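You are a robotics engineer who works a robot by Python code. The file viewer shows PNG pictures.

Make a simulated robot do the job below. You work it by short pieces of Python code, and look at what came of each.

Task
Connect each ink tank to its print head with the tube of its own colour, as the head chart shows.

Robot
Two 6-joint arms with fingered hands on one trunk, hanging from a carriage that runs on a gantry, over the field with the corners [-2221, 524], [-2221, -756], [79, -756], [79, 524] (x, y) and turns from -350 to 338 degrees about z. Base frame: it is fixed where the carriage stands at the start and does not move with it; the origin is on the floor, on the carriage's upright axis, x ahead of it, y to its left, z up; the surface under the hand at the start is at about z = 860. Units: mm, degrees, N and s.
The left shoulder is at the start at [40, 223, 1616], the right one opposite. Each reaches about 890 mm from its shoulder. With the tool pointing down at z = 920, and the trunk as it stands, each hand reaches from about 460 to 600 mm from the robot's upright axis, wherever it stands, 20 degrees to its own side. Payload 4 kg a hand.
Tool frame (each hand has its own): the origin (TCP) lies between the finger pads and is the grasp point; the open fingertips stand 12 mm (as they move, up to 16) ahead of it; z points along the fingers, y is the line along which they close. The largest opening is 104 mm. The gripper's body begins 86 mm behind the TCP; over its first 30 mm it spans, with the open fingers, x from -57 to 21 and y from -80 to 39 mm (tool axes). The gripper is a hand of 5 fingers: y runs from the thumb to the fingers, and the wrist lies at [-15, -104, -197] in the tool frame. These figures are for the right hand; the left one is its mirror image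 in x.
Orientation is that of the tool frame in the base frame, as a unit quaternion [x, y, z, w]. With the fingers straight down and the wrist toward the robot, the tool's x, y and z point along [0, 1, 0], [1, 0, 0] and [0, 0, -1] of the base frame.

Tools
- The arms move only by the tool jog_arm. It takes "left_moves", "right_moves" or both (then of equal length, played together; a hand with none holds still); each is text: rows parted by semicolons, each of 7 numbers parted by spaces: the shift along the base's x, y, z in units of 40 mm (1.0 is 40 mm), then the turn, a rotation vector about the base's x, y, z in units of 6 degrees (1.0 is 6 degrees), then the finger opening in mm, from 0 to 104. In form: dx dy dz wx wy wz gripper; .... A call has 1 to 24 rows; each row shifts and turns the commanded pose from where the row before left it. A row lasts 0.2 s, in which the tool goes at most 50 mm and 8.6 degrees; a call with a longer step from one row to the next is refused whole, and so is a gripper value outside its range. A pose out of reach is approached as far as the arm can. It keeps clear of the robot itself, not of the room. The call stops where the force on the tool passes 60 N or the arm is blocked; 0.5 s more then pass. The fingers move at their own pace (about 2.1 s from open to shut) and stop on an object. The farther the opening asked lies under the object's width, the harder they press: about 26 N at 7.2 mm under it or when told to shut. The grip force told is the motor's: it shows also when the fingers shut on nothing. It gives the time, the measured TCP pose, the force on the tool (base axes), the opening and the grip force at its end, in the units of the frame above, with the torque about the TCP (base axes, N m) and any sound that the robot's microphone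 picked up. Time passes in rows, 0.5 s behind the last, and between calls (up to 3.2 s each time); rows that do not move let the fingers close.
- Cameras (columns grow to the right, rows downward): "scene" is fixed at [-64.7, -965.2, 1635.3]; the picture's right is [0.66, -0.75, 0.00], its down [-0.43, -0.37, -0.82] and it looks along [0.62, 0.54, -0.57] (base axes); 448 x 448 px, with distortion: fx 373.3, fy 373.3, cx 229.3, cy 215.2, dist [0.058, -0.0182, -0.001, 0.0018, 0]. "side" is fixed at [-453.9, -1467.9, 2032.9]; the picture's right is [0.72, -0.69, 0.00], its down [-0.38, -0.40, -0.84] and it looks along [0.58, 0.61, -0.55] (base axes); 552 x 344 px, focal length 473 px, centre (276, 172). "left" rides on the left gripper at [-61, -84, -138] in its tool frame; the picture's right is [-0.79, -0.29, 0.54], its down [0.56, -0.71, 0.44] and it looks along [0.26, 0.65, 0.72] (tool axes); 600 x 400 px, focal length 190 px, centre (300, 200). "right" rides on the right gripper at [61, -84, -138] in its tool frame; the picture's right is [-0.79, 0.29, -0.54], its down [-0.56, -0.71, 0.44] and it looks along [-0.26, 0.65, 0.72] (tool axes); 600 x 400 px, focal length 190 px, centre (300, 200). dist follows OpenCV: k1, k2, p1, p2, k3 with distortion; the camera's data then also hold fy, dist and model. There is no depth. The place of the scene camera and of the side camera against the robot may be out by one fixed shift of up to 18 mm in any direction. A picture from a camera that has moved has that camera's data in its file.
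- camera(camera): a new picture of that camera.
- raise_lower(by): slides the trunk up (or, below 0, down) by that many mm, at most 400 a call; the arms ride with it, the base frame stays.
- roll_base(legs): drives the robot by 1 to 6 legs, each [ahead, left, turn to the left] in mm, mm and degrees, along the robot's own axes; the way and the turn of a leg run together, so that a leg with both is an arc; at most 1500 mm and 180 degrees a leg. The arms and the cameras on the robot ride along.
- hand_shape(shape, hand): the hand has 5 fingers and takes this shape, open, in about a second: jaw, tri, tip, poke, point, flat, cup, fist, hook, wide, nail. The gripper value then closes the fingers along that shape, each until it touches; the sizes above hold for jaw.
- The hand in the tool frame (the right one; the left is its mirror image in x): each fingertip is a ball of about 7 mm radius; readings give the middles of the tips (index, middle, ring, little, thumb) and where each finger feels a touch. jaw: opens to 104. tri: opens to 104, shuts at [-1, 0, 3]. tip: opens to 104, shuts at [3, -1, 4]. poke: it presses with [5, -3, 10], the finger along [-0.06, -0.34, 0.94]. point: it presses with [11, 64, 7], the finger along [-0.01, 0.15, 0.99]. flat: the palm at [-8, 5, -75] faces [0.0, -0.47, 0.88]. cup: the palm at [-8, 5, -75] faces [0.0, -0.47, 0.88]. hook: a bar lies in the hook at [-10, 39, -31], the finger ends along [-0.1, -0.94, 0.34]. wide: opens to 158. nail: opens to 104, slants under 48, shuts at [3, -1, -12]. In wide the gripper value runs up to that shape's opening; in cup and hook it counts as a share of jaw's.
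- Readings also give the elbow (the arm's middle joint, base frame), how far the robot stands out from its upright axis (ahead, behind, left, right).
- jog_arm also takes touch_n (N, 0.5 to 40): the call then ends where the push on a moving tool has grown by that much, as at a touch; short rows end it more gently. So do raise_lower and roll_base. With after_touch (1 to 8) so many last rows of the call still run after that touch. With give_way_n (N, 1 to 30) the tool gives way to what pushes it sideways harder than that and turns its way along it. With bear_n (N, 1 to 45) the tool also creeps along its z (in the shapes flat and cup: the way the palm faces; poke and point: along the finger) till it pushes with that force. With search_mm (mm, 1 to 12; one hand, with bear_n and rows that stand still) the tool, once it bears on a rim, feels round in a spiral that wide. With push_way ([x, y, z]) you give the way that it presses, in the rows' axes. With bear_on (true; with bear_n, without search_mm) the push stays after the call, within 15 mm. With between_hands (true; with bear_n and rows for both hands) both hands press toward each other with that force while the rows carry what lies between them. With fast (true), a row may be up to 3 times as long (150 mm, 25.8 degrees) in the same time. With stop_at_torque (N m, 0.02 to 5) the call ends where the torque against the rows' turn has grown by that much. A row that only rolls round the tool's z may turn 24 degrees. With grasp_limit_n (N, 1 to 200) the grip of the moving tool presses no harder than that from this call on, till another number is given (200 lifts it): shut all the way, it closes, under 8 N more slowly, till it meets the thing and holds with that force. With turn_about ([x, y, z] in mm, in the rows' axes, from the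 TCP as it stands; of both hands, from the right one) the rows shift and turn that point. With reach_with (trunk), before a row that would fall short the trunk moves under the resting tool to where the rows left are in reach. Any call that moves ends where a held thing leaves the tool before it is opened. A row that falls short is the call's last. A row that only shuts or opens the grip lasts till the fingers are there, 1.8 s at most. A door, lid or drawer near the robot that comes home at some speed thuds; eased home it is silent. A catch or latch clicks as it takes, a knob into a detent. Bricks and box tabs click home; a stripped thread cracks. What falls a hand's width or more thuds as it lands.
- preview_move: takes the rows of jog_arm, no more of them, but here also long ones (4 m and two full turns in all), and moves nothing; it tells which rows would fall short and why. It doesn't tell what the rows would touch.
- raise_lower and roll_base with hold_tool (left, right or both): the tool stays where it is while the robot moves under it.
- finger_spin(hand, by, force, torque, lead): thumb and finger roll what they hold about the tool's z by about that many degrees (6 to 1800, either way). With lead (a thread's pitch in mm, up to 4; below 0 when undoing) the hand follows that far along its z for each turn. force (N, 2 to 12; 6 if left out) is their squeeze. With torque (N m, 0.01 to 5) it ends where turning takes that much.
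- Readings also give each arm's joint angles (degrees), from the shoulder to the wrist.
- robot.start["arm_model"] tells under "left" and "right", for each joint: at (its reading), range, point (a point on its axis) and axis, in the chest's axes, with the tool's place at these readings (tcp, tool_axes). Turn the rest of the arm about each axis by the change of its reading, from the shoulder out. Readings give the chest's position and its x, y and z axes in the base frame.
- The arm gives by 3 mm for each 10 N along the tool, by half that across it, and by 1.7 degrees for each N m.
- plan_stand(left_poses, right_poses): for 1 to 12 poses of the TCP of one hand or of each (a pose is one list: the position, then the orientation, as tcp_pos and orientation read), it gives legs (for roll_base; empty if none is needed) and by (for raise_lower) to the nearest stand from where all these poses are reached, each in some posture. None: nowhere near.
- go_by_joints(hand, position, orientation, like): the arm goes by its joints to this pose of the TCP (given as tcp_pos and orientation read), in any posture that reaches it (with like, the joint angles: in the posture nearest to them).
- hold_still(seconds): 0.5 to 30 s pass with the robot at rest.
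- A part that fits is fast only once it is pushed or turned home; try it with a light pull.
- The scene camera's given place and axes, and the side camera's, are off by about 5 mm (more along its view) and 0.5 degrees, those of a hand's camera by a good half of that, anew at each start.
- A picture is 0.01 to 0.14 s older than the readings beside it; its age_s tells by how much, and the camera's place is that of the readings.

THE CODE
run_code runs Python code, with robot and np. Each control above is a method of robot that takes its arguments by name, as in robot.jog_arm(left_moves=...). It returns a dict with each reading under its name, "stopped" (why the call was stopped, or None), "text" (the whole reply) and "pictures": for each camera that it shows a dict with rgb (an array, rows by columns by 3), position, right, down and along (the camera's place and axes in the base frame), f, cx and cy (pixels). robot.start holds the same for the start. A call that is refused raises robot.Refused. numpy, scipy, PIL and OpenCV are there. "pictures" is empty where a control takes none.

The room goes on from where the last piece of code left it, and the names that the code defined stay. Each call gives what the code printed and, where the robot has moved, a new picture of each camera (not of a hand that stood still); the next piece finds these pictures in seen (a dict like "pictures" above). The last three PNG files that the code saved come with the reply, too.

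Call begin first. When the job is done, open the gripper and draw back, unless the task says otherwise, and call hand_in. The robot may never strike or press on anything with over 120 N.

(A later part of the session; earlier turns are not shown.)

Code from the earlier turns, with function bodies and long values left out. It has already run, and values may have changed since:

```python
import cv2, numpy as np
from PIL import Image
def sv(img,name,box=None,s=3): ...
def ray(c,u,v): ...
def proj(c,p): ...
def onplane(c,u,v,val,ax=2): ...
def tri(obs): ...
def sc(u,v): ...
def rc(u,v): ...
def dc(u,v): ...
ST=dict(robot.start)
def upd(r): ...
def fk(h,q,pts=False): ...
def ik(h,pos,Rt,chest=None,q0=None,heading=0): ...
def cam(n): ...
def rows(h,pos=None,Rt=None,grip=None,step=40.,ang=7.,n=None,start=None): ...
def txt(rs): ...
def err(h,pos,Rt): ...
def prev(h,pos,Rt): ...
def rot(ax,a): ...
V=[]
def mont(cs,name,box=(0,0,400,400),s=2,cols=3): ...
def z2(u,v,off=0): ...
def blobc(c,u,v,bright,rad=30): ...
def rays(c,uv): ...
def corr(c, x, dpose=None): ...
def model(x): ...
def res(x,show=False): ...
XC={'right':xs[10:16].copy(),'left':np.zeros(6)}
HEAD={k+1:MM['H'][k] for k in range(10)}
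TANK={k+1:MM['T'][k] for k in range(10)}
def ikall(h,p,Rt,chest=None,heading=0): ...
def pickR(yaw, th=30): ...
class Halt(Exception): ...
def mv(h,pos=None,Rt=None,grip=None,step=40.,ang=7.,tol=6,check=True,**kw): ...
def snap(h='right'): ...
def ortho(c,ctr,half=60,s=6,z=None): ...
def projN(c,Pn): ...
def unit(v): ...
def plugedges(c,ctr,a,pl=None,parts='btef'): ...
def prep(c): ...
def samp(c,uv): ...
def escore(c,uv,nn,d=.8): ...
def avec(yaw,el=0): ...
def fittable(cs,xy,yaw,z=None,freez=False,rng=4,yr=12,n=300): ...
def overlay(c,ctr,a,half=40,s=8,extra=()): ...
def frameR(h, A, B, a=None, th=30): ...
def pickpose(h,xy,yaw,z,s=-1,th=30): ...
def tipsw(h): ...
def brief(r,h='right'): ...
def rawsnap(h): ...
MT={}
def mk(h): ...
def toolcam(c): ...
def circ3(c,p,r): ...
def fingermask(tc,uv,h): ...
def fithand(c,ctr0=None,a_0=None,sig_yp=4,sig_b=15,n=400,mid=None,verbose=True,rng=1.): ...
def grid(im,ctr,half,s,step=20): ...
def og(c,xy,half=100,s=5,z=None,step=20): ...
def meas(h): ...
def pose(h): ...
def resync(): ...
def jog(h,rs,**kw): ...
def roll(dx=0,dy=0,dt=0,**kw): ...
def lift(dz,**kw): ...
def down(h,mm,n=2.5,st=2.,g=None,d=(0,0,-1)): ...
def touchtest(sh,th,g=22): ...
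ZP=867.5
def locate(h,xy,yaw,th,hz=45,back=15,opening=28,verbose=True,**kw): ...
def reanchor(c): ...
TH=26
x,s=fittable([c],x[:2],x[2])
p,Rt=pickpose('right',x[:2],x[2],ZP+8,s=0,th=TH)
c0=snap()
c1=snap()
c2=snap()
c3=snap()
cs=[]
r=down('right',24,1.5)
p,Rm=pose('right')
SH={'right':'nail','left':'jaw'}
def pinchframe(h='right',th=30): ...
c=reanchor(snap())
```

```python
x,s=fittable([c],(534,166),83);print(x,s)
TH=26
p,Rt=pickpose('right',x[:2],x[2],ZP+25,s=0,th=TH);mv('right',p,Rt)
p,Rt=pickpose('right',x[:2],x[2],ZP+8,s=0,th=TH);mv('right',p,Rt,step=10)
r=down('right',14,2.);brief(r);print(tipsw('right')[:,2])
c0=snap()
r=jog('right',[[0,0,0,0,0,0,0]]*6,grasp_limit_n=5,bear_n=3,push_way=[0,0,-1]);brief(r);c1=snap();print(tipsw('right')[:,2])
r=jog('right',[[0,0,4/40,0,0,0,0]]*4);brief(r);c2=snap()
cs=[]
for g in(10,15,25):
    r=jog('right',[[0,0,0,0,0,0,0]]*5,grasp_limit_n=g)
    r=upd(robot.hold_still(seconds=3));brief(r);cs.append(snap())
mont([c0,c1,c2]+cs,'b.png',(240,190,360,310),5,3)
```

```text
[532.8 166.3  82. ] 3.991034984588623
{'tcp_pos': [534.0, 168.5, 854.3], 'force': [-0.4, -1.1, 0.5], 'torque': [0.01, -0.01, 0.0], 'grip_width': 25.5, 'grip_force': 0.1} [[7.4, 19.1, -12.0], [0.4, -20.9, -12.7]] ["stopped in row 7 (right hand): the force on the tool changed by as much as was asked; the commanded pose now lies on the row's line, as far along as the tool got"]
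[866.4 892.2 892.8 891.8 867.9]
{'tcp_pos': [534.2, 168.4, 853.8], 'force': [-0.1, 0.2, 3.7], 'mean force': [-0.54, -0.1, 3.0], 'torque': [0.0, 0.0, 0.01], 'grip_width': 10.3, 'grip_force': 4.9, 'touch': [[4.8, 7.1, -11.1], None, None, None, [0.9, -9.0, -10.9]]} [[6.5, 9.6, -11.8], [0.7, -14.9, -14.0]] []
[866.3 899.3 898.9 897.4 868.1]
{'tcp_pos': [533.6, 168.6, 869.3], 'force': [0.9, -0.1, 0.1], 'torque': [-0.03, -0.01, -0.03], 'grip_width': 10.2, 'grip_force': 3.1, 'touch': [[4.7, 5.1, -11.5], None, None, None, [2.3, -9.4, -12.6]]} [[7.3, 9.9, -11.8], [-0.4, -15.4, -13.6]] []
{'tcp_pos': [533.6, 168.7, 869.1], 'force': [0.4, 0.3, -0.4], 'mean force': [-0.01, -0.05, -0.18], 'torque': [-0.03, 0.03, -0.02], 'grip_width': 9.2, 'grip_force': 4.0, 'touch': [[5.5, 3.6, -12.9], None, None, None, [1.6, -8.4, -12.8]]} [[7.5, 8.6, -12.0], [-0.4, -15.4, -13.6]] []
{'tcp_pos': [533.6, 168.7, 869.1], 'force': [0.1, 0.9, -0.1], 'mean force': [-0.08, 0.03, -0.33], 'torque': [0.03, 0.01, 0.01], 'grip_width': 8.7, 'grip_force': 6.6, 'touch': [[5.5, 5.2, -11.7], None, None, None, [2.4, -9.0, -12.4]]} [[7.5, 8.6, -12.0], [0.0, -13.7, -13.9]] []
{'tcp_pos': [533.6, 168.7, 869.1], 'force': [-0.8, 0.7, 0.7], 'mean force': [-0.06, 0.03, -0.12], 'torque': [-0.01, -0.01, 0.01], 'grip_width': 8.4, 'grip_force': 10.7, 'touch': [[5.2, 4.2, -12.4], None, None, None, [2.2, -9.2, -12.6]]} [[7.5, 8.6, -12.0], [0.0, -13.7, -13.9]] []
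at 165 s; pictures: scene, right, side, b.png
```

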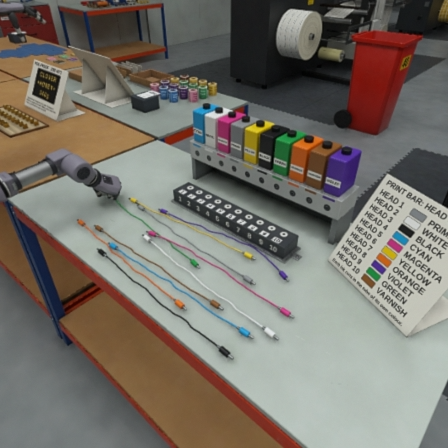

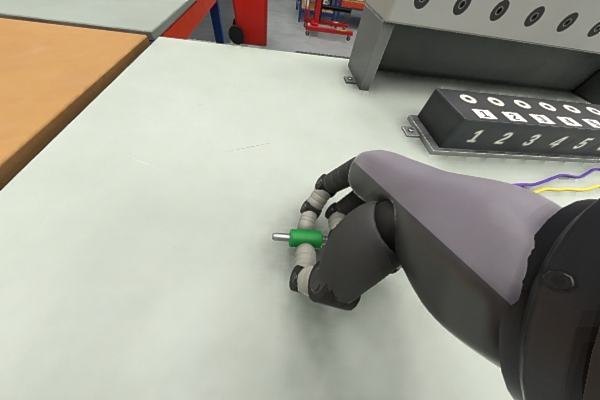

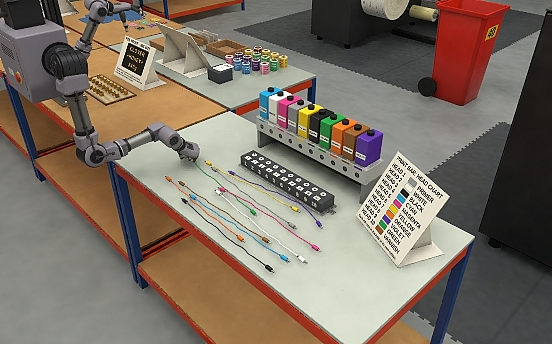

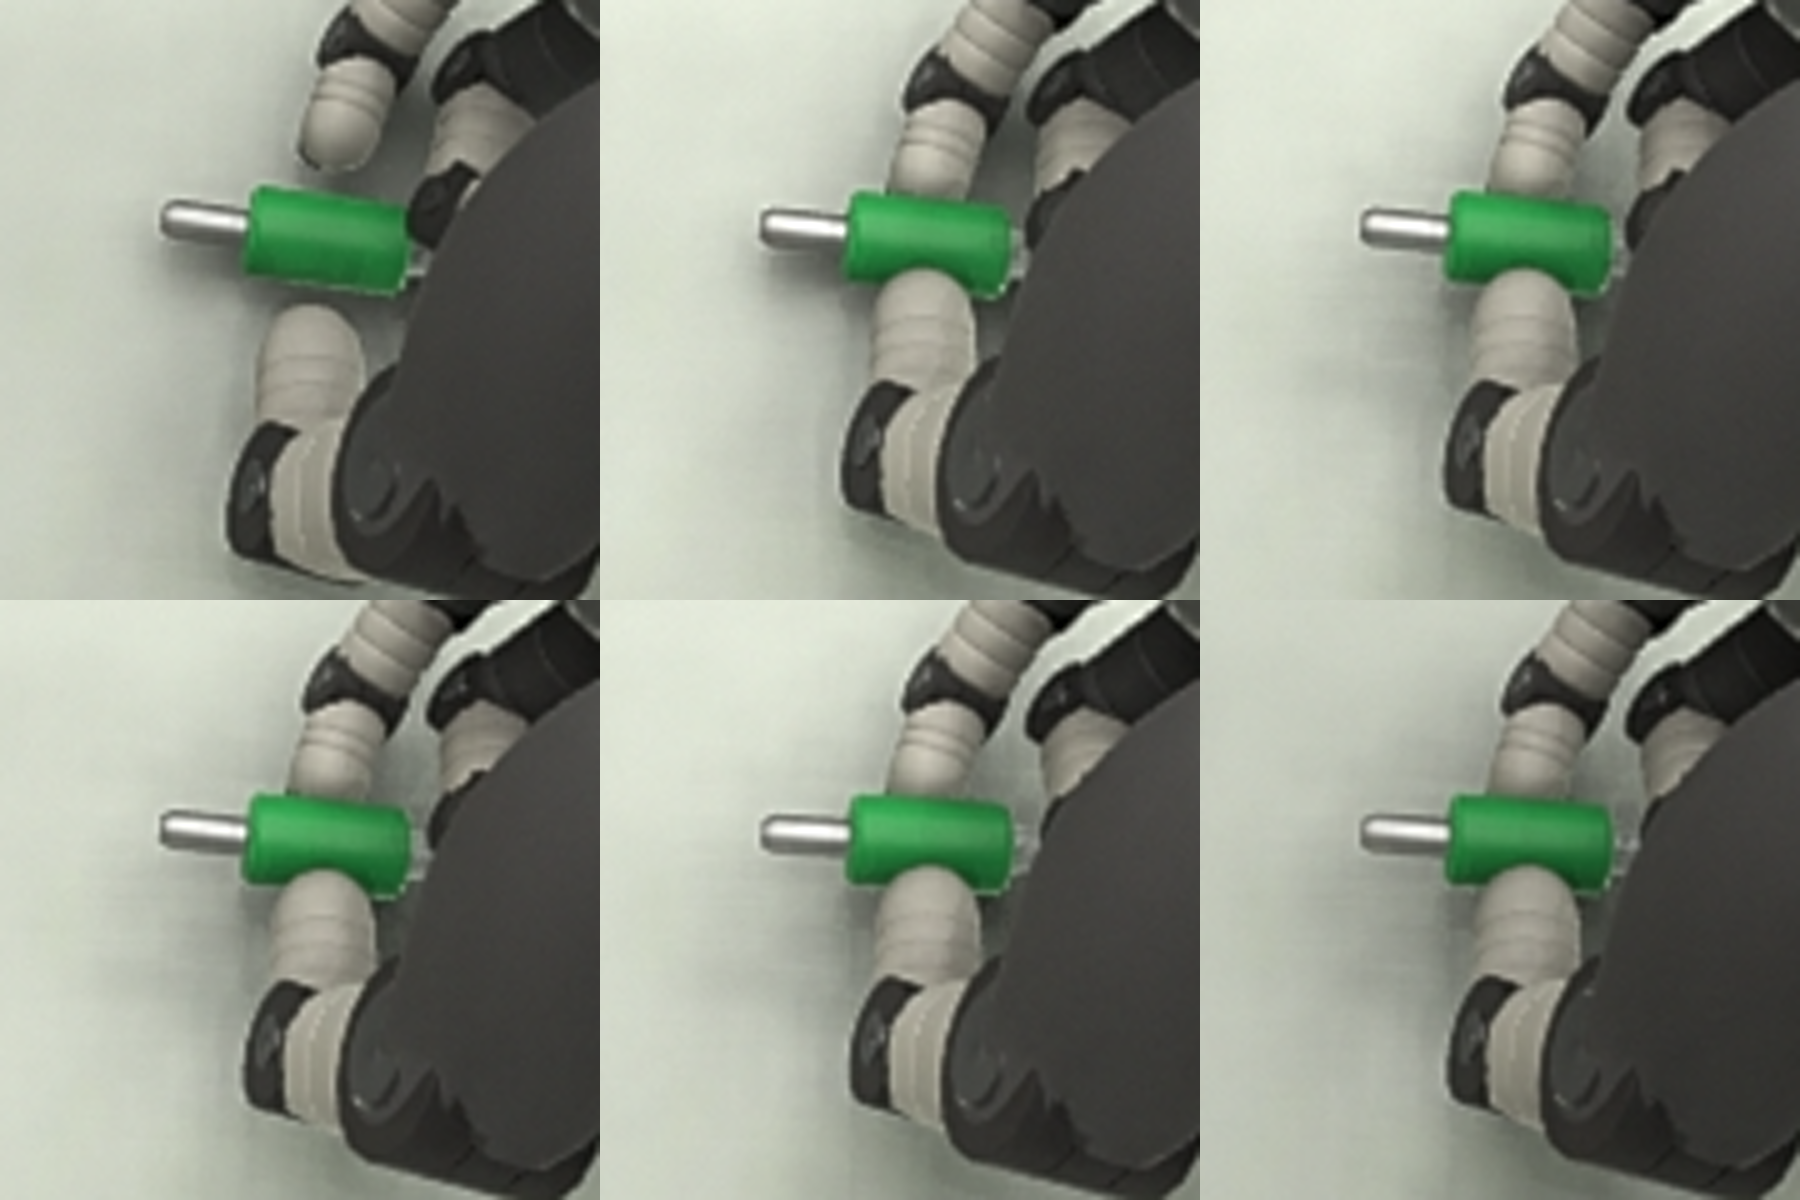

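```python
def fingermask(tc,uv,h):
    ft=np.array(ST[h+'_fingertips']);m=1 if h=='right' else -1
    ui,ut=projN(tc,ft[[0,4]])
    if SH[h]=='nail':
        bad=(np.linalg.norm(uv-ut,axis=1)<12)|(m*(uv[:,0]-300)>24)
    else:
        bad=(np.linalg.norm(uv-ui,axis=1)<9.5)|(np.linalg.norm(uv-ut,axis=1)<11)|((m*(uv[:,0]-ut[0])>0)&(uv[:,1]>ut[1]-11.5))
    return ~bad
def midpt(h):
    ft=np.array(ST[h+'_fingertips']);return (ft[0]+ft[4])/2+(.5 if SH[h]=='nail' else 2.)*pinchframe(h)[3]
pc,a0,yp,b0=pinchframe('right',26)
ct,a=fithand(cs[-1],a_0=a0,mid=midpt('right'),sig_yp=4,sig_b=6)
tc=toolcam(cs[-1]);Image.fromarray(overlay(tc,ct,a,40,10)).save('a.png')
print('camera ahead of ctr',(tc['position']-ct)@a)
o,d=ray(tc,285.6,290)
for t in(115,125,135,145):print(t,o+d*t,(o+d*t-ct)@a)
print('tank top',tri([(corr(V[3],XC['right']),*z2(1245,93,800)),(corr(V[4],XC['right']),*z2(700,88))]))
print('tank top',tri([(corr(V[3],XC['right']),*z2(1367,90,800)),(corr(V[4],XC['right']),*z2(750,88)),(corr(V[2],XC['right']),*z2(800,143))]))
print('tank bottom',tri([(corr(V[3],XC['right']),*z2(1272,328,800)),(corr(V[2],XC['right']),*z2(585,229))]))
```

```text
inhand ctr [  2.9  -1.9 -13.1] a [0.845, -0.246, 0.476] tip [26.  -8.6 -0.1] d [-2.9  0.4 -0.2 -1.6  1.9] score 4.45 yaw -1.6 tilt -2.2
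camera ahead of ctr 13.135699717592049
115 [ 16.7 -52.5 -37.7] 12.427474476686161
125 [ 12.5 -49.9 -29. ] 12.365889673129129
135 [  8.3 -47.2 -20.3] 12.30430486957209
145 [  4.1 -44.6 -11.6] 12.242720066015064
tank top (array([ 850.8, -465.4, 1148. ]), [0.5, 0.5])
tank top (array([ 851.5, -528.5, 1146.9]), [1.5, 0.5, 1.3])
tank bottom (array([ 852.6, -466.9, 1034. ]), [3.3, 3.3])
at 165 s; pictures: a.png
```

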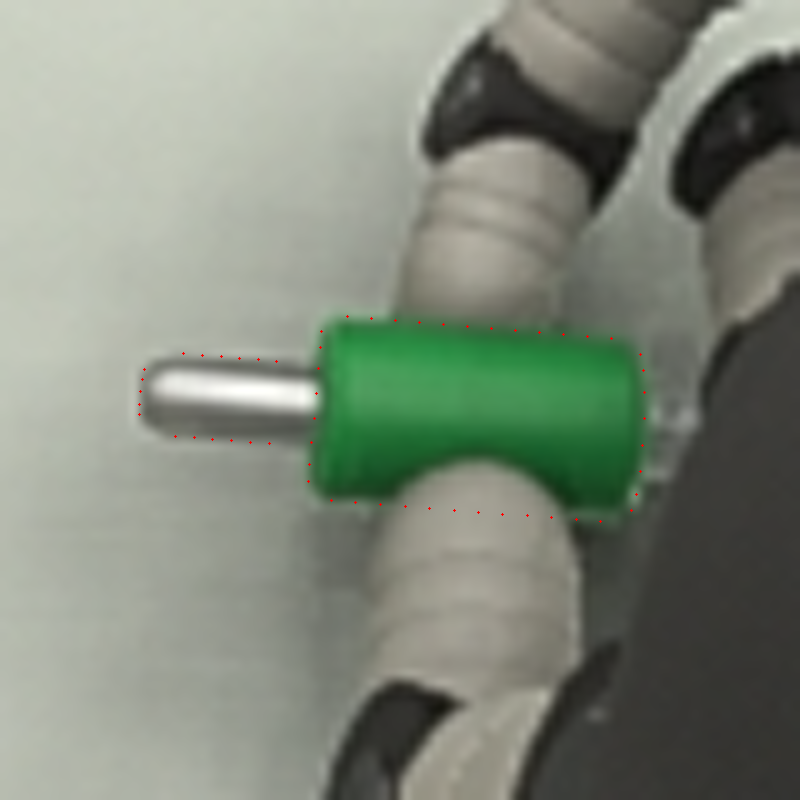

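```python
def putdown(h,mm=30):
    r=down(h,mm,1.5);jog(h,[[0,0,0,0,0,0,28]]);p,Rm=pose(h);mv(h,p+[0,0,45],Rm)
putdown('right',24)
def grab(h,x,th=27,s=-5,opening=26,lim=30):
    p,Rt=pickpose(h,x[:2],x[2],ZP+25,s=s,th=th);mv(h,p,Rt,grip=opening)
    p,Rt=pickpose(h,x[:2],x[2],ZP+7,s=s,th=th);mv(h,p,Rt,step=10,check=False)
    r=down(h,14,2.);hz=tipsw(h)[[0,4],2]-860
    print('down: tip heights',hz,'touch',r.get(h+'_touch'))
    return hz
def close(h,lim=30):
    r=jog(h,[[0,0,0,0,0,0,0]]*5,grasp_limit_n=5,bear_n=3,push_way=[0,0,-1]);brief(r,h);print(tipsw(h)[[0,4],2]-860)
    r=jog(h,[[0,0,0,0,0,0,0]]*2+[[0,0,4/40,0,0,0,0]]*4,grasp_limit_n=12)
    r=jog(h,[[0,0,0,0,0,0,0]]*4,grasp_limit_n=lim);brief(r,h)
    return snap(h)
roll(0,-120)
x,c=locate('right',(576,69),95,27,hz=50,back=25,opening=24)
Image.fromarray(np.hstack([overlay(c,np.array([x[0],x[1],ZP]),avec(x[2]),50,7),og(c,(576,50),70,5)])).save('a.png')
```

```text
plug [577.9  69.4  95. ] score 5.58
at 173 s; pictures: scene, right, left, side, a.png
```

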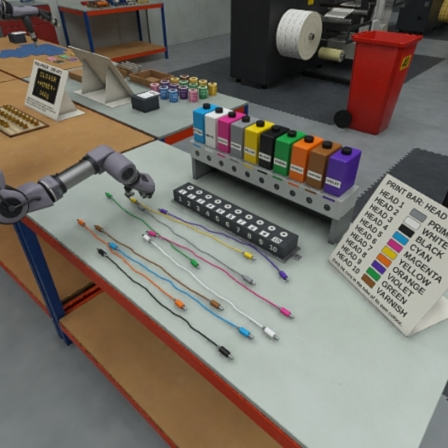

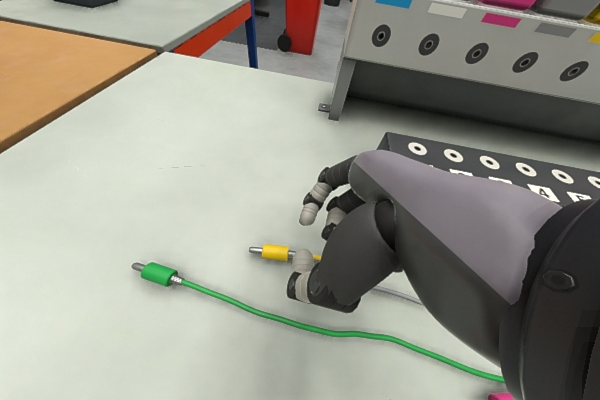

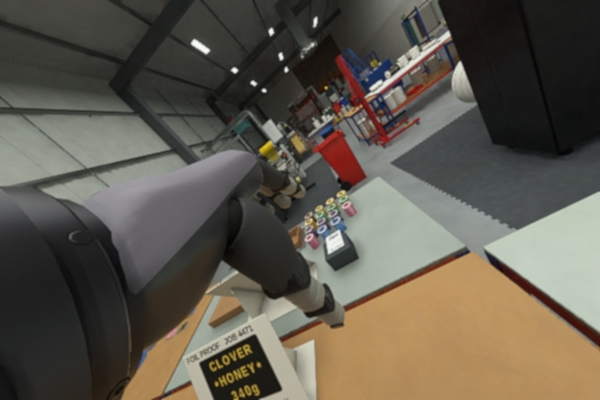

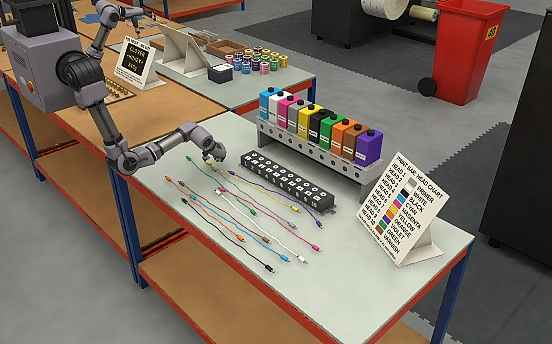

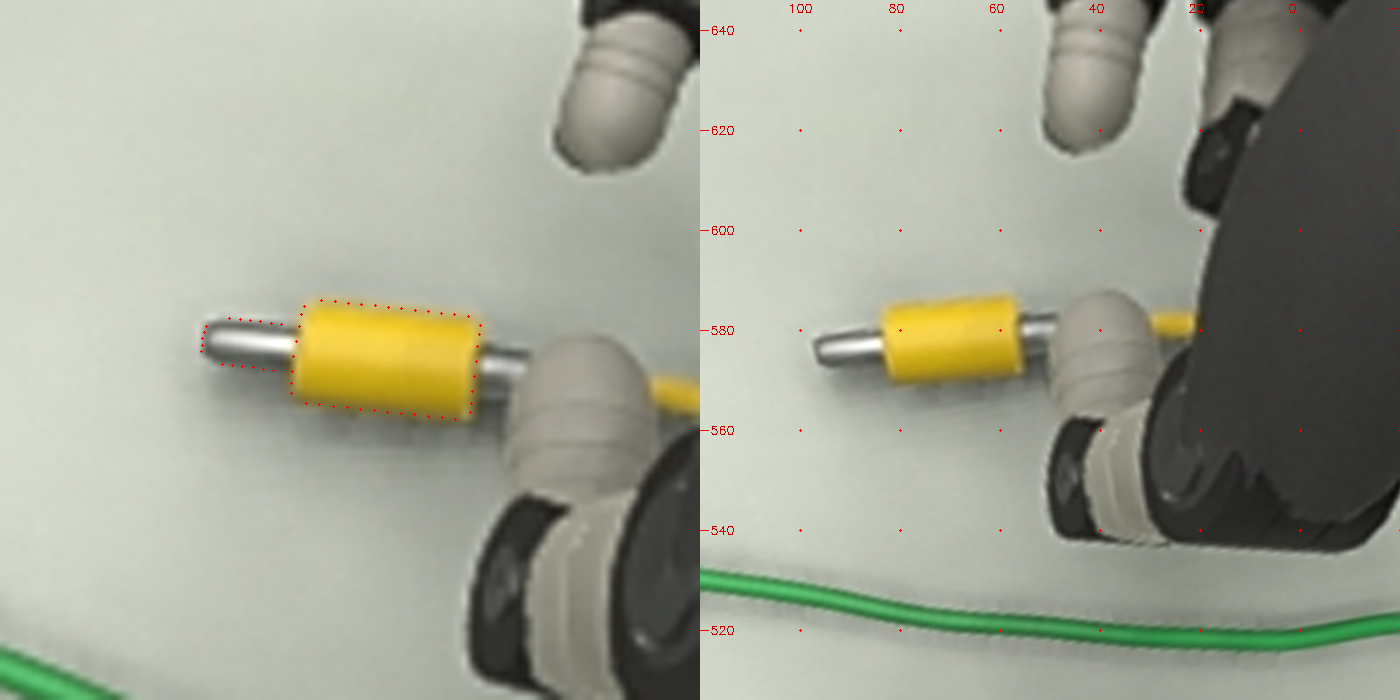

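```python
TH=22
hz=grab('right',x,th=TH)
c0=snap()
if hz.max()<10:
    c1=close('right')
    ct,a=fithand(c1,a_0=pinchframe('right',TH)[1],mid=midpt('right'),sig_yp=4,sig_b=6)
    Image.fromarray(np.hstack([overlay(toolcam(c0),ct,a,40,8),overlay(toolcam(c1),ct,a,40,8)])).save('a.png')
```

```text
down: tip heights [ 8.4 10.9] touch [[2.8, 15.0, -4.8], None, None, None, None]
at 176 s; pictures: scene, right, side
```

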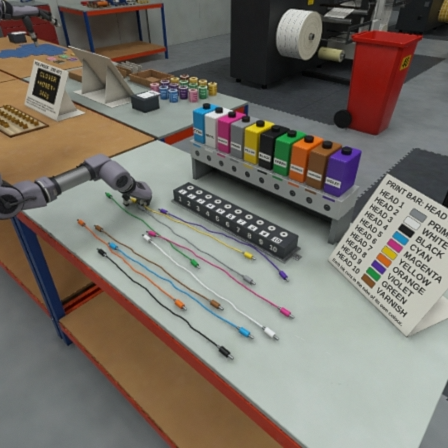

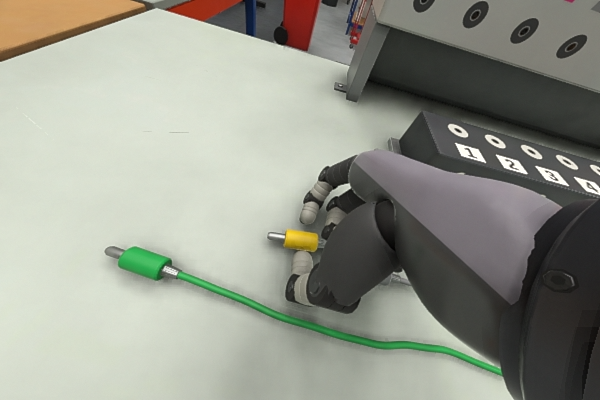

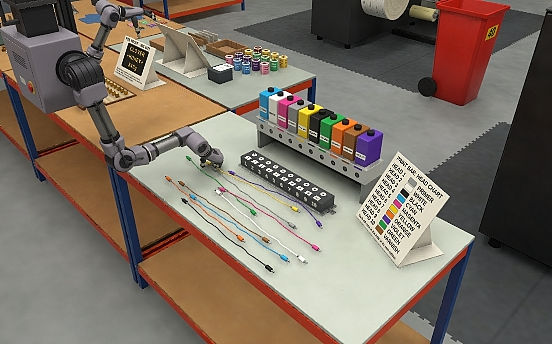

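```python
c1=close('right')
ct,a=fithand(c1,a_0=pinchframe('right',TH)[1],mid=midpt('right'),sig_yp=4,sig_b=6)
Image.fromarray(np.hstack([overlay(toolcam(c0),ct,a,40,8),overlay(toolcam(c1),ct,a,40,8)])).save('a.png')
```

```text
{'tcp_pos': [580.0, 66.1, 854.5], 'force': [0.4, -0.1, 2.6], 'mean force': [0.1, -0.18, 3.04], 'torque': [0.0, 0.02, -0.01], 'grip_width': 11.2, 'grip_force': 5.9, 'touch': [[5.1, 5.7, -12.2], None, None, None, [-0.1, -9.0, -9.2]]} [[7.2, 9.7, -12.1], [0.5, -15.1, -14.2]] []
[7.6 9. ]
{'tcp_pos': [579.0, 67.2, 869.1], 'force': [-0.3, 0.2, -0.2], 'mean force': [-0.02, 0.12, 0.12], 'torque': [0.01, -0.02, 0.0], 'grip_width': 8.7, 'grip_force': 11.9, 'touch': [[6.3, 6.1, -13.0], None, None, None, [0.7, -9.2, -11.6]]} [[7.0, 8.9, -12.1], [-0.1, -13.8, -13.5]] []
inhand ctr [  4.9  -2.3 -11.5] a [0.853, -0.249, 0.459] tip [28.2 -9.1  1. ] d [-0.1  0.5  0.2 -1.6  4.9] score 4.92 yaw -1.7 tilt -3.3
at 181 s; pictures: scene, right, side, a.png
```

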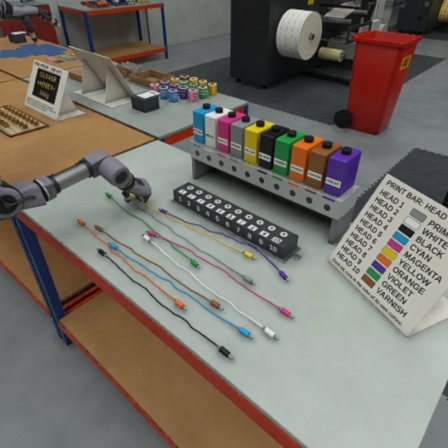

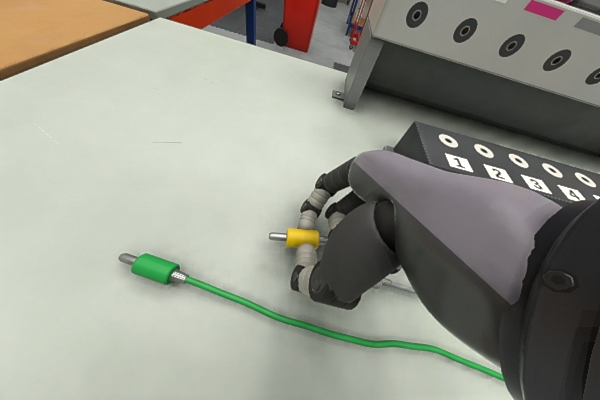

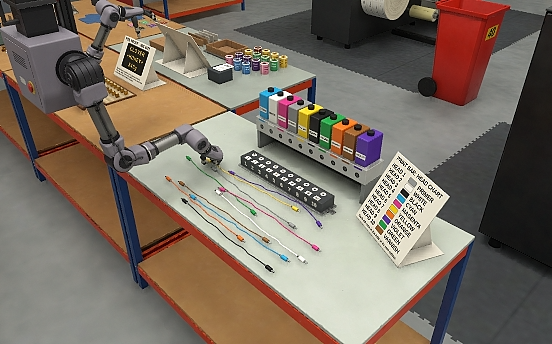

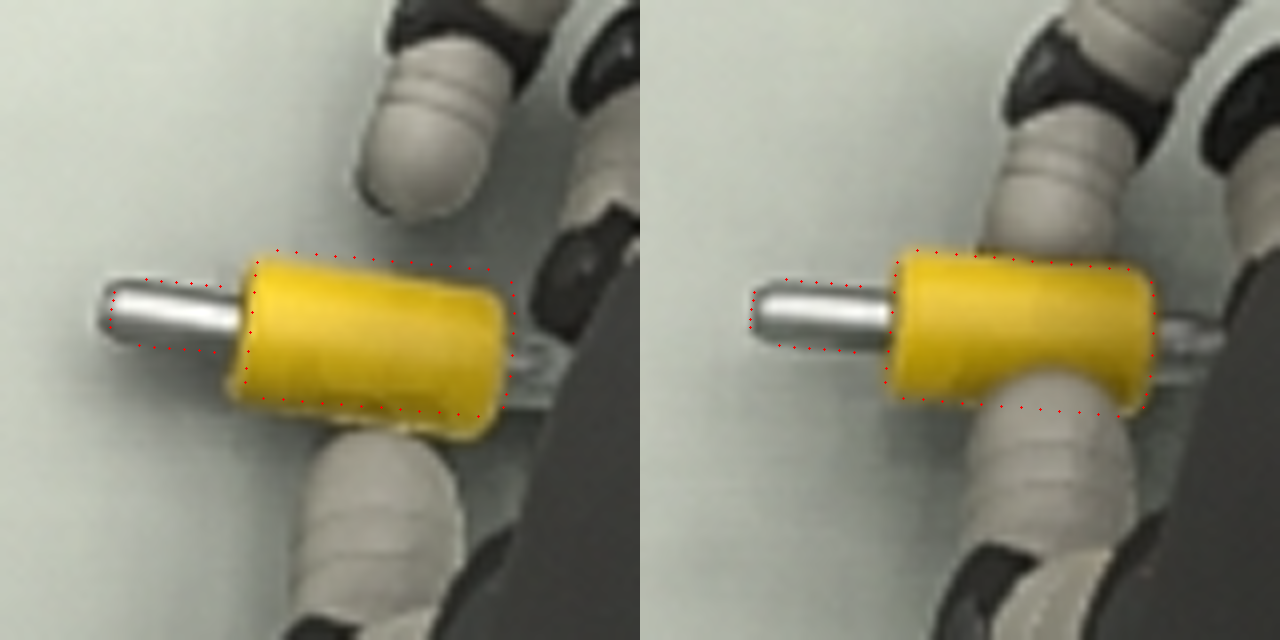

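```python
p,Rm=pose('right');r=mv('right',p+[0,-20,70],Rm,step=8);brief(r);c2=snap()
r=upd(robot.hold_still(seconds=4));brief(r);c3=snap()
ct,a=fithand(c3,ct,a,mid=midpt('right'),sig_yp=2,sig_b=15,rng=.5)
Image.fromarray(np.hstack([overlay(toolcam(c),ct,a,40,6) for c in(c1,c2,c3)])).save('a.png')
sv(cam('scene')['rgb'],'b.png',(80,130,280,290),6)
```

```text
{'tcp_pos': [579.6, 48.4, 938.0], 'force': [-1.1, -1.1, 0.3], 'torque': [-0.03, 0.01, 0.0], 'grip_width': 9.1, 'grip_force': 11.7, 'touch': [[7.0, 5.2, -13.2], None, None, None, [1.1, -9.8, -13.4]]} [[7.0, 8.9, -12.1], [-0.1, -13.8, -13.5]] []
{'tcp_pos': [579.7, 48.2, 938.2], 'force': [-1.0, 0.4, 0.1], 'mean force': [0.11, -0.01, 0.03], 'torque': [0.05, -0.01, -0.01], 'grip_width': 9.1, 'grip_force': 11.7, 'touch': [[5.5, 4.5, -13.4], None, None, None, [1.8, -9.0, -13.3]]} [[7.0, 8.9, -12.1], [-0.1, -13.8, -13.5]] []
inhand ctr [  5.4  -2.  -11.2] a [0.872, -0.221, 0.436] tip [29.2 -8.1  0.7] d [ 0.5  0.4  0.1  1.8 -1.5] score 5.19 yaw 0.1 tilt -4.8
at 187 s; pictures: scene, right, side, a.png, b.png
```

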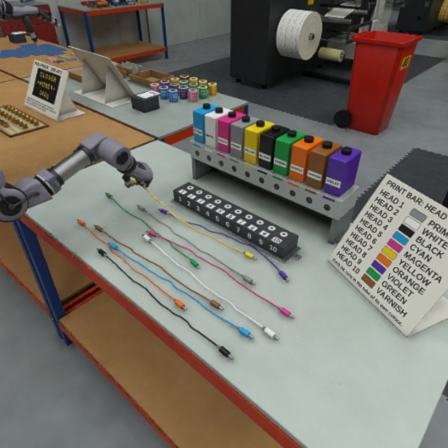

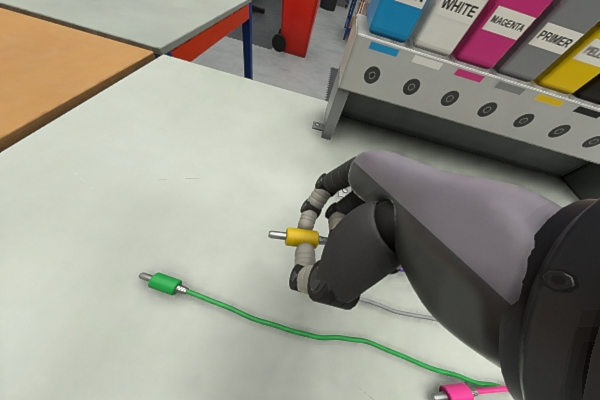

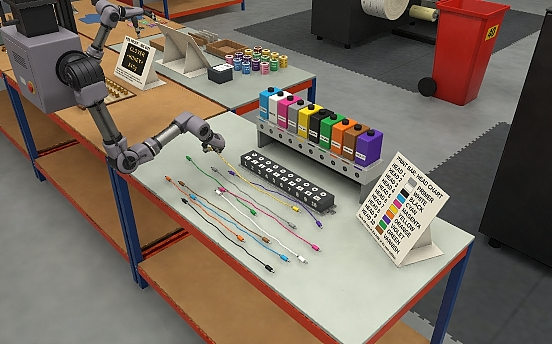

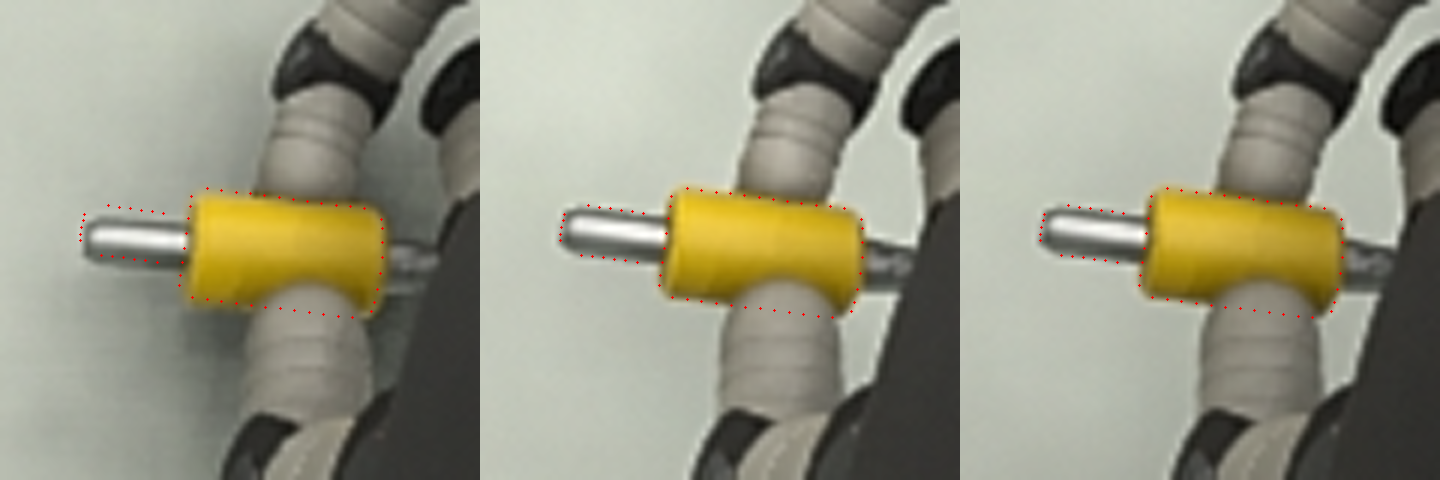

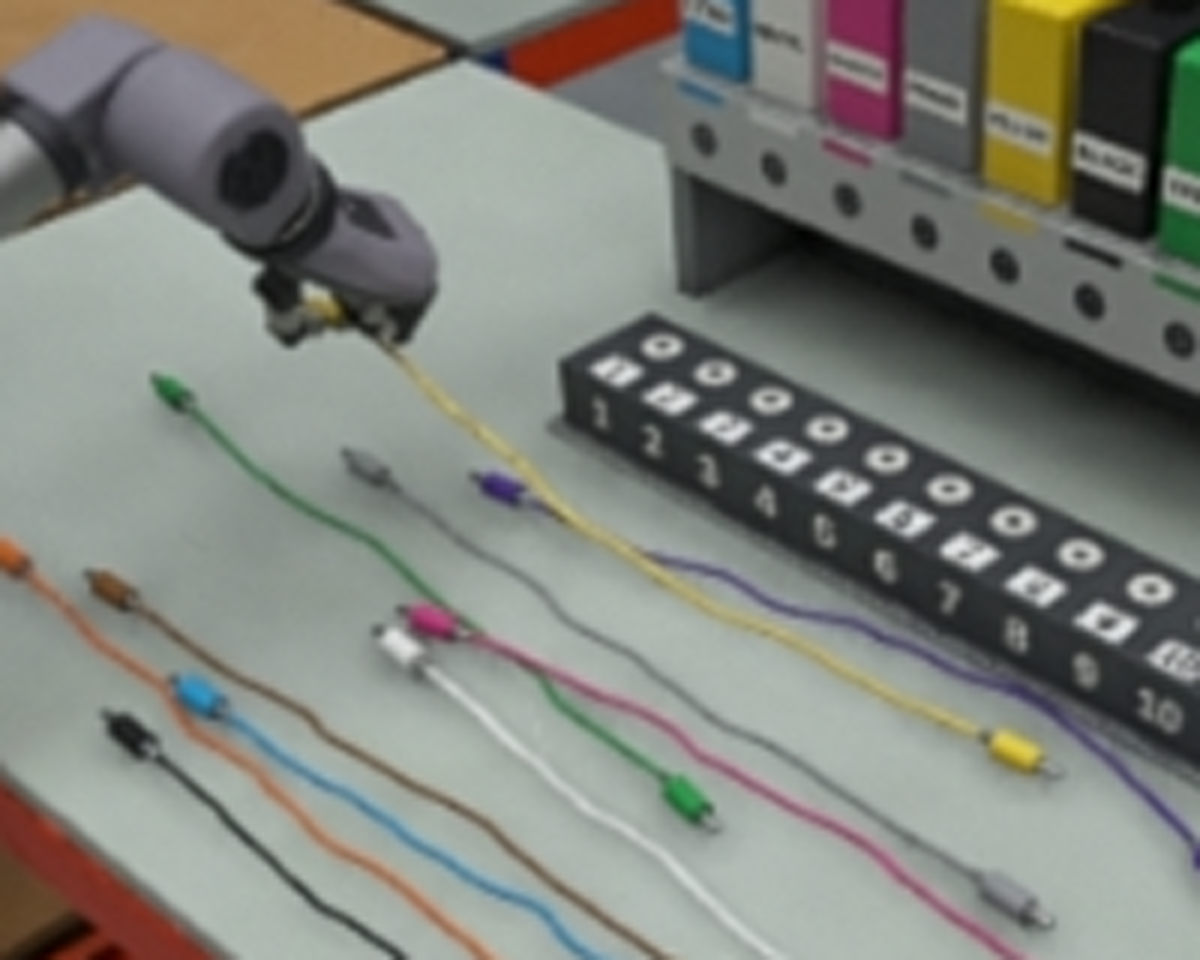

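```python
p,Rm=pose('right');r=mv('right',(600,-10,1040),Rm,step=12);brief(r)
r=roll(0,-230);brief(r)
s1=cam('scene')
Rh=frameR('right',(0,0,-1),(1,0,0),a)
print(ik('right',HEAD[6]+[0,0,13]-Rh@ct,Rh))
r=mv('right',(640,-290,1030),Rh,step=12,ang=5);brief(r);c3=snap()
ct,a=fithand(c3,ct,a,mid=midpt('right'),sig_yp=2,sig_b=15,rng=.5)
Image.fromarray(overlay(toolcam(c3),ct,a,40,6)).save('a.png')
mont([s1,cam('scene')],'b.png',(80,90,330,330),3.5,2)
```

```text
{'tcp_pos': [599.3, -10.4, 1040.4], 'force': [-0.3, 0.1, -1.2], 'torque': [-0.01, 0.04, 0.0], 'grip_width': 9.1, 'grip_force': 12.0, 'touch': [[5.6, 5.2, -13.5], None, None, None, [1.4, -9.1, -12.2]]} [[7.0, 8.9, -12.1], [0.7, -13.9, -12.9]] []
{'tcp_pos': [600.3, -235.9, 1039.6], 'force': [0.4, -0.1, 0.6], 'torque': [0.0, 0.01, 0.05], 'grip_width': 9.1, 'grip_force': 12.0, 'touch': [[5.9, 5.5, -12.8], None, None, None, [1.4, -9.2, -12.9]]} [[7.0, 8.9, -12.1], [0.7, -13.9, -12.9]] []
(array([  31.2,   26.4,    0. ,   40.9,  107.4,  -55.8, -161.8]), np.float64(2.7326547509265717e-13))
{'tcp_pos': [640.2, -291.3, 1030.6], 'force': [-0.1, -0.5, -1.2], 'torque': [-0.01, 0.01, -0.01], 'grip_width': 9.2, 'grip_force': 12.0, 'touch': [[6.6, 4.8, -13.3], None, None, None, [1.9, -8.6, -13.6]]} [[7.0, 8.9, -12.1], [1.3, -13.9, -13.6]] []
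inhand ctr [  5.7  -2.7 -12.3] a [0.888, -0.207, 0.41] tip [30.  -8.4 -1.1] d [-0.  -0.7 -1.2  0.9 -1.7] score 4.38 yaw 1.1 tilt -6.4
at 197 s; pictures: scene, right, left, side, a.png, b.png
```

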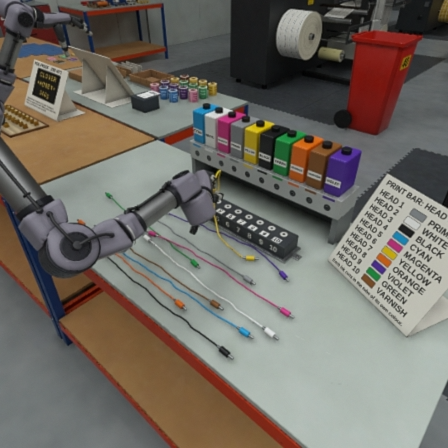

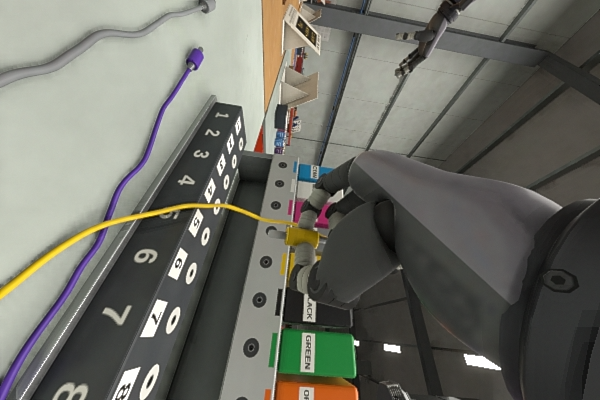

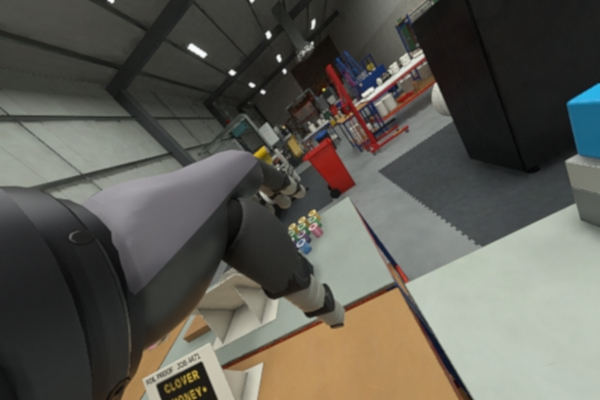

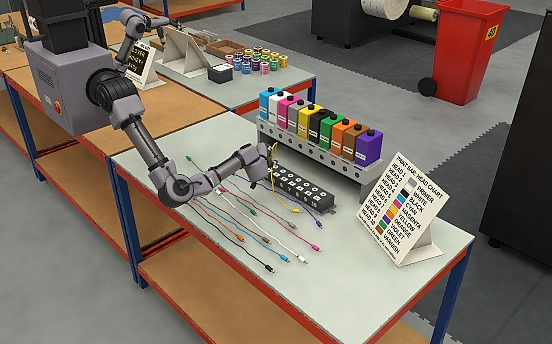

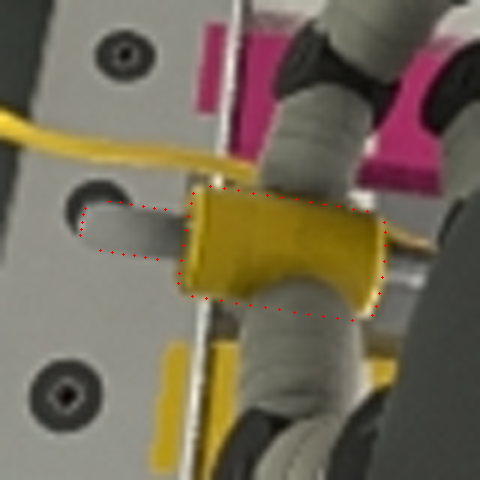

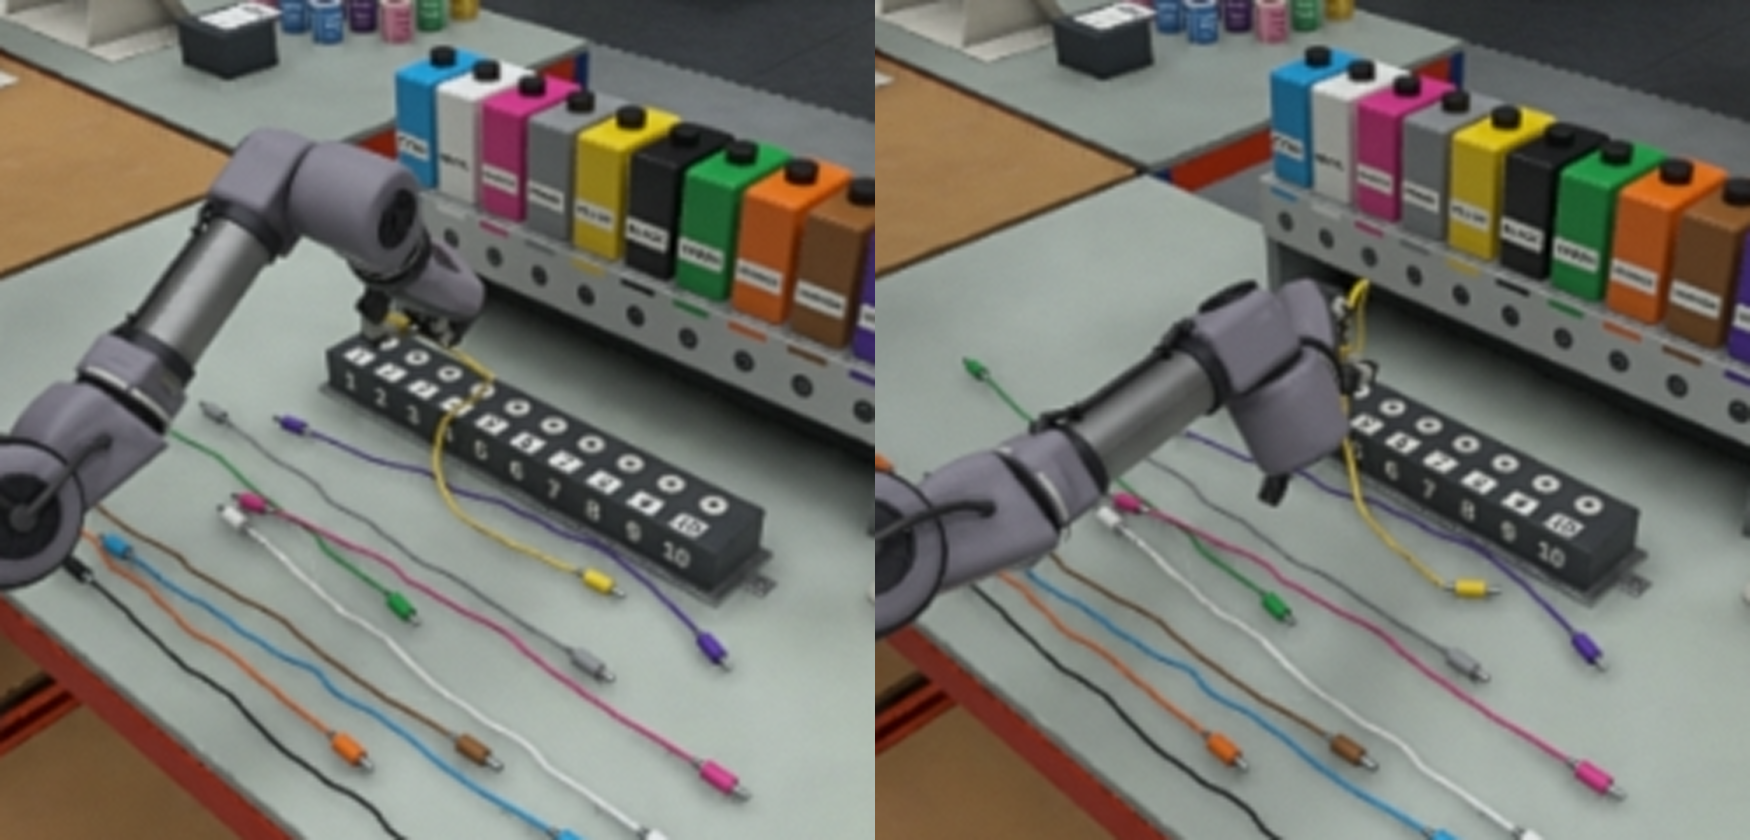

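```python
print(ST['right_joint angles'],ST['robot x, y, heading'])
CAMT={h:corr(MT[h],XC[h])['position'] for h in MT}
def tankR(h,ct,a,roll_=0):
    v=CAMT[h]-ct;b=-unit(v-(v@a)*a);A=np.array([1.,0,0]);B=rot('x',roll_)@np.array([0,0,-1.])
    return np.c_[A,B,np.cross(A,B)]@np.c_[a,b,np.cross(a,b)].T
Rt=tankR('right',ct,a);p=TANK[5]-[13,0,0]-Rt@ct
print(p,'cam',p+Rt@CAMT['right'],'wrist',p+Rt@[-15,-104,-197])
for hd in(0,20,40):
  for cz in(1416,1350,1280):
    for dy in(100,200,300):
        q,e=ik('right',p,Rt,np.array([76,TANK[5][1]+dy-hd*4,cz]),[40,10,0,50,0,-60,90],hd)
        print(hd,cz,dy,np.round(q).astype(int).tolist(),round(e,1))
```

```text
[-1.1, 41.7, 0.0, 97.5, 104.1, -36.0, -127.5] [73.8, 73.9, 0.2]
[ 824.6 -249.2  979.5] cam [ 843.  -253.6 1151.6] wrist [ 751.9 -228.1 1189.5]
0 1416 100 [64, -17, 0, 6, -26, -60, 139] 25.9
0 1416 200 [65, -9, 0, 7, -21, -60, 130] 14.9
0 1416 300 [65, -1, 0, 8, -15, -59, 121] 14.8
0 1350 100 [70, -18, 0, 6, -23, -68, 137] 11.3
0 1350 200 [71, -9, 0, 7, -19, -69, 128] 0.3
0 1350 300 [71, -1, 0, 8, -14, -67, 118] 0.2
0 1280 100 [77, -18, 0, 7, -20, -77, 134] 1.6
0 1280 200 [66, -10, 0, 30, -18, -87, 122] 0.0
0 1280 300 [66, -1, 0, 31, -13, -85, 114] 0.0
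20 1416 100 [51, -5, 0, 34, -20, -80, 140] 0.0
20 1416 200 [43, 4, 0, 50, -13, -86, 131] 0.0
20 1416 300 [39, 14, 0, 56, -4, -87, 126] 0.0
20 1350 100 [51, -6, 0, 47, -20, -92, 136] 0.0
20 1350 200 [45, 4, 0, 60, -13, -96, 129] 0.0
20 1350 300 [40, 15, 0, 65, -3, -97, 124] 0.0
20 1280 100 [55, -6, 0, 53, -20, -102, 133] 0.0
20 1280 200 [49, 4, 0, 65, -13, -106, 126] 0.0
20 1280 300 [45, 16, 0, 71, -3, -107, 122] 0.0
40 1416 100 [38, 9, 0, 59, -10, -94, 147] 0.0
40 1416 200 [27, 21, 0, 73, 1, -98, 145] 0.0
40 1416 300 [16, 35, 0, 81, 16, -96, 146] 0.0
40 1350 100 [40, 10, 0, 67, -10, -104, 145] 0.0
40 1350 200 [29, 23, 0, 81, 3, -108, 144] 0.0
40 1350 300 [17, 39, 0, 89, 21, -105, 148] 0.0
40 1280 100 [44, 11, 0, 72, -10, -114, 142] 0.0
40 1280 200 [33, 25, 0, 86, 4, -115, 142] 9.6
40 1280 300 [22, 44, 0, 95, 26, -114, 149] 0.0
at 197 s; pictures: none, as the robot has not moved
```

```python
def stand(x=76,y=None,hd=None,**kw):
    bx,by,bh=ST['robot x, y, heading']
    if y is None:y=by
    if hd is None:hd=bh
    d=rot('z',-bh)@np.array([x-bx,y-by,0]);legs=[]
    if np.linalg.norm(d)>6: legs.append([float(d[0]),float(d[1]),0])
    if abs(hd-bh)>1: legs.append([0,0,float(hd-bh)])
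    if not legs:return
    r=upd(robot.roll_base(legs=legs,**kw));resync()
    if r['stopped']: raise Halt(r['text'])
    return r
Rp=frameR('right',avec(75),(0,0,-1),a)
mv('right',(620,-270,1060),Rp,step=12,ang=5)
r=stand(76,-84,20,hold_tool='right');brief(r);print(r['robot x, y, heading'],r['left_tcp_pos'])
Rt=tankR('right',ct,a)
r=mv('right',TANK[5]+[-150,0,30]-Rt@ct,Rt,step=12,ang=5);brief(r);print(r['right_joint angles'])
c3=snap();ct,a=fithand(c3,ct,a,mid=midpt('right'),sig_yp=2,sig_b=8,rng=.5)
Image.fromarray(overlay(toolcam(c3),ct,a,40,6)).save('a.png')
sv(cam('scene')['rgb'],'b.png',(80,60,330,300),4)
```

```text
{'tcp_pos': [617.9, -274.0, 1059.0], 'force': [-0.3, -0.2, 0.0], 'torque': [0.02, 0.01, 0.01], 'grip_width': 9.2, 'grip_force': 11.9, 'touch': [[5.5, 5.4, -13.3], None, None, None, [2.2, -8.5, -13.4]]} [[7.0, 8.9, -12.1], [1.3, -13.9, -13.6]] []
[75.3, -63.8, 0.3] [702.7, 315.6, 1329.0]
Traceback (most recent call last):
  File "code38", line 17, in <module>
    r=mv('right',TANK[5]+[-150,0,30]-Rt@ct,Rt,step=12,ang=5);brief(r);print(r['right_joint angles'])
  File "code13", line 11, in mv
    if 'would fall short' in t: raise Halt(t)
                                ^^^^^^^^^^^^^
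Halt: right hand would fall short: row 2, 3, 4, 5, 6, 7, 8 (row 2: the arm would meet the robot's body; short by 5.0 mm and 5.0 degrees; another posture of the arm reaches the last pose; with reach_with the robot looks for a place from which the rows are in reach)
right fingertips at the last pose, as now bent (base frame): [[688.0, -263.0, 1018.0], [656.0, -264.0, 1058.0], [638.0, -259.0, 1060.0], [622.0, -253.0, 1061.0], [686.0, -242.0, 1029.0]]
at 207 s; pictures: scene, right, left, side
```

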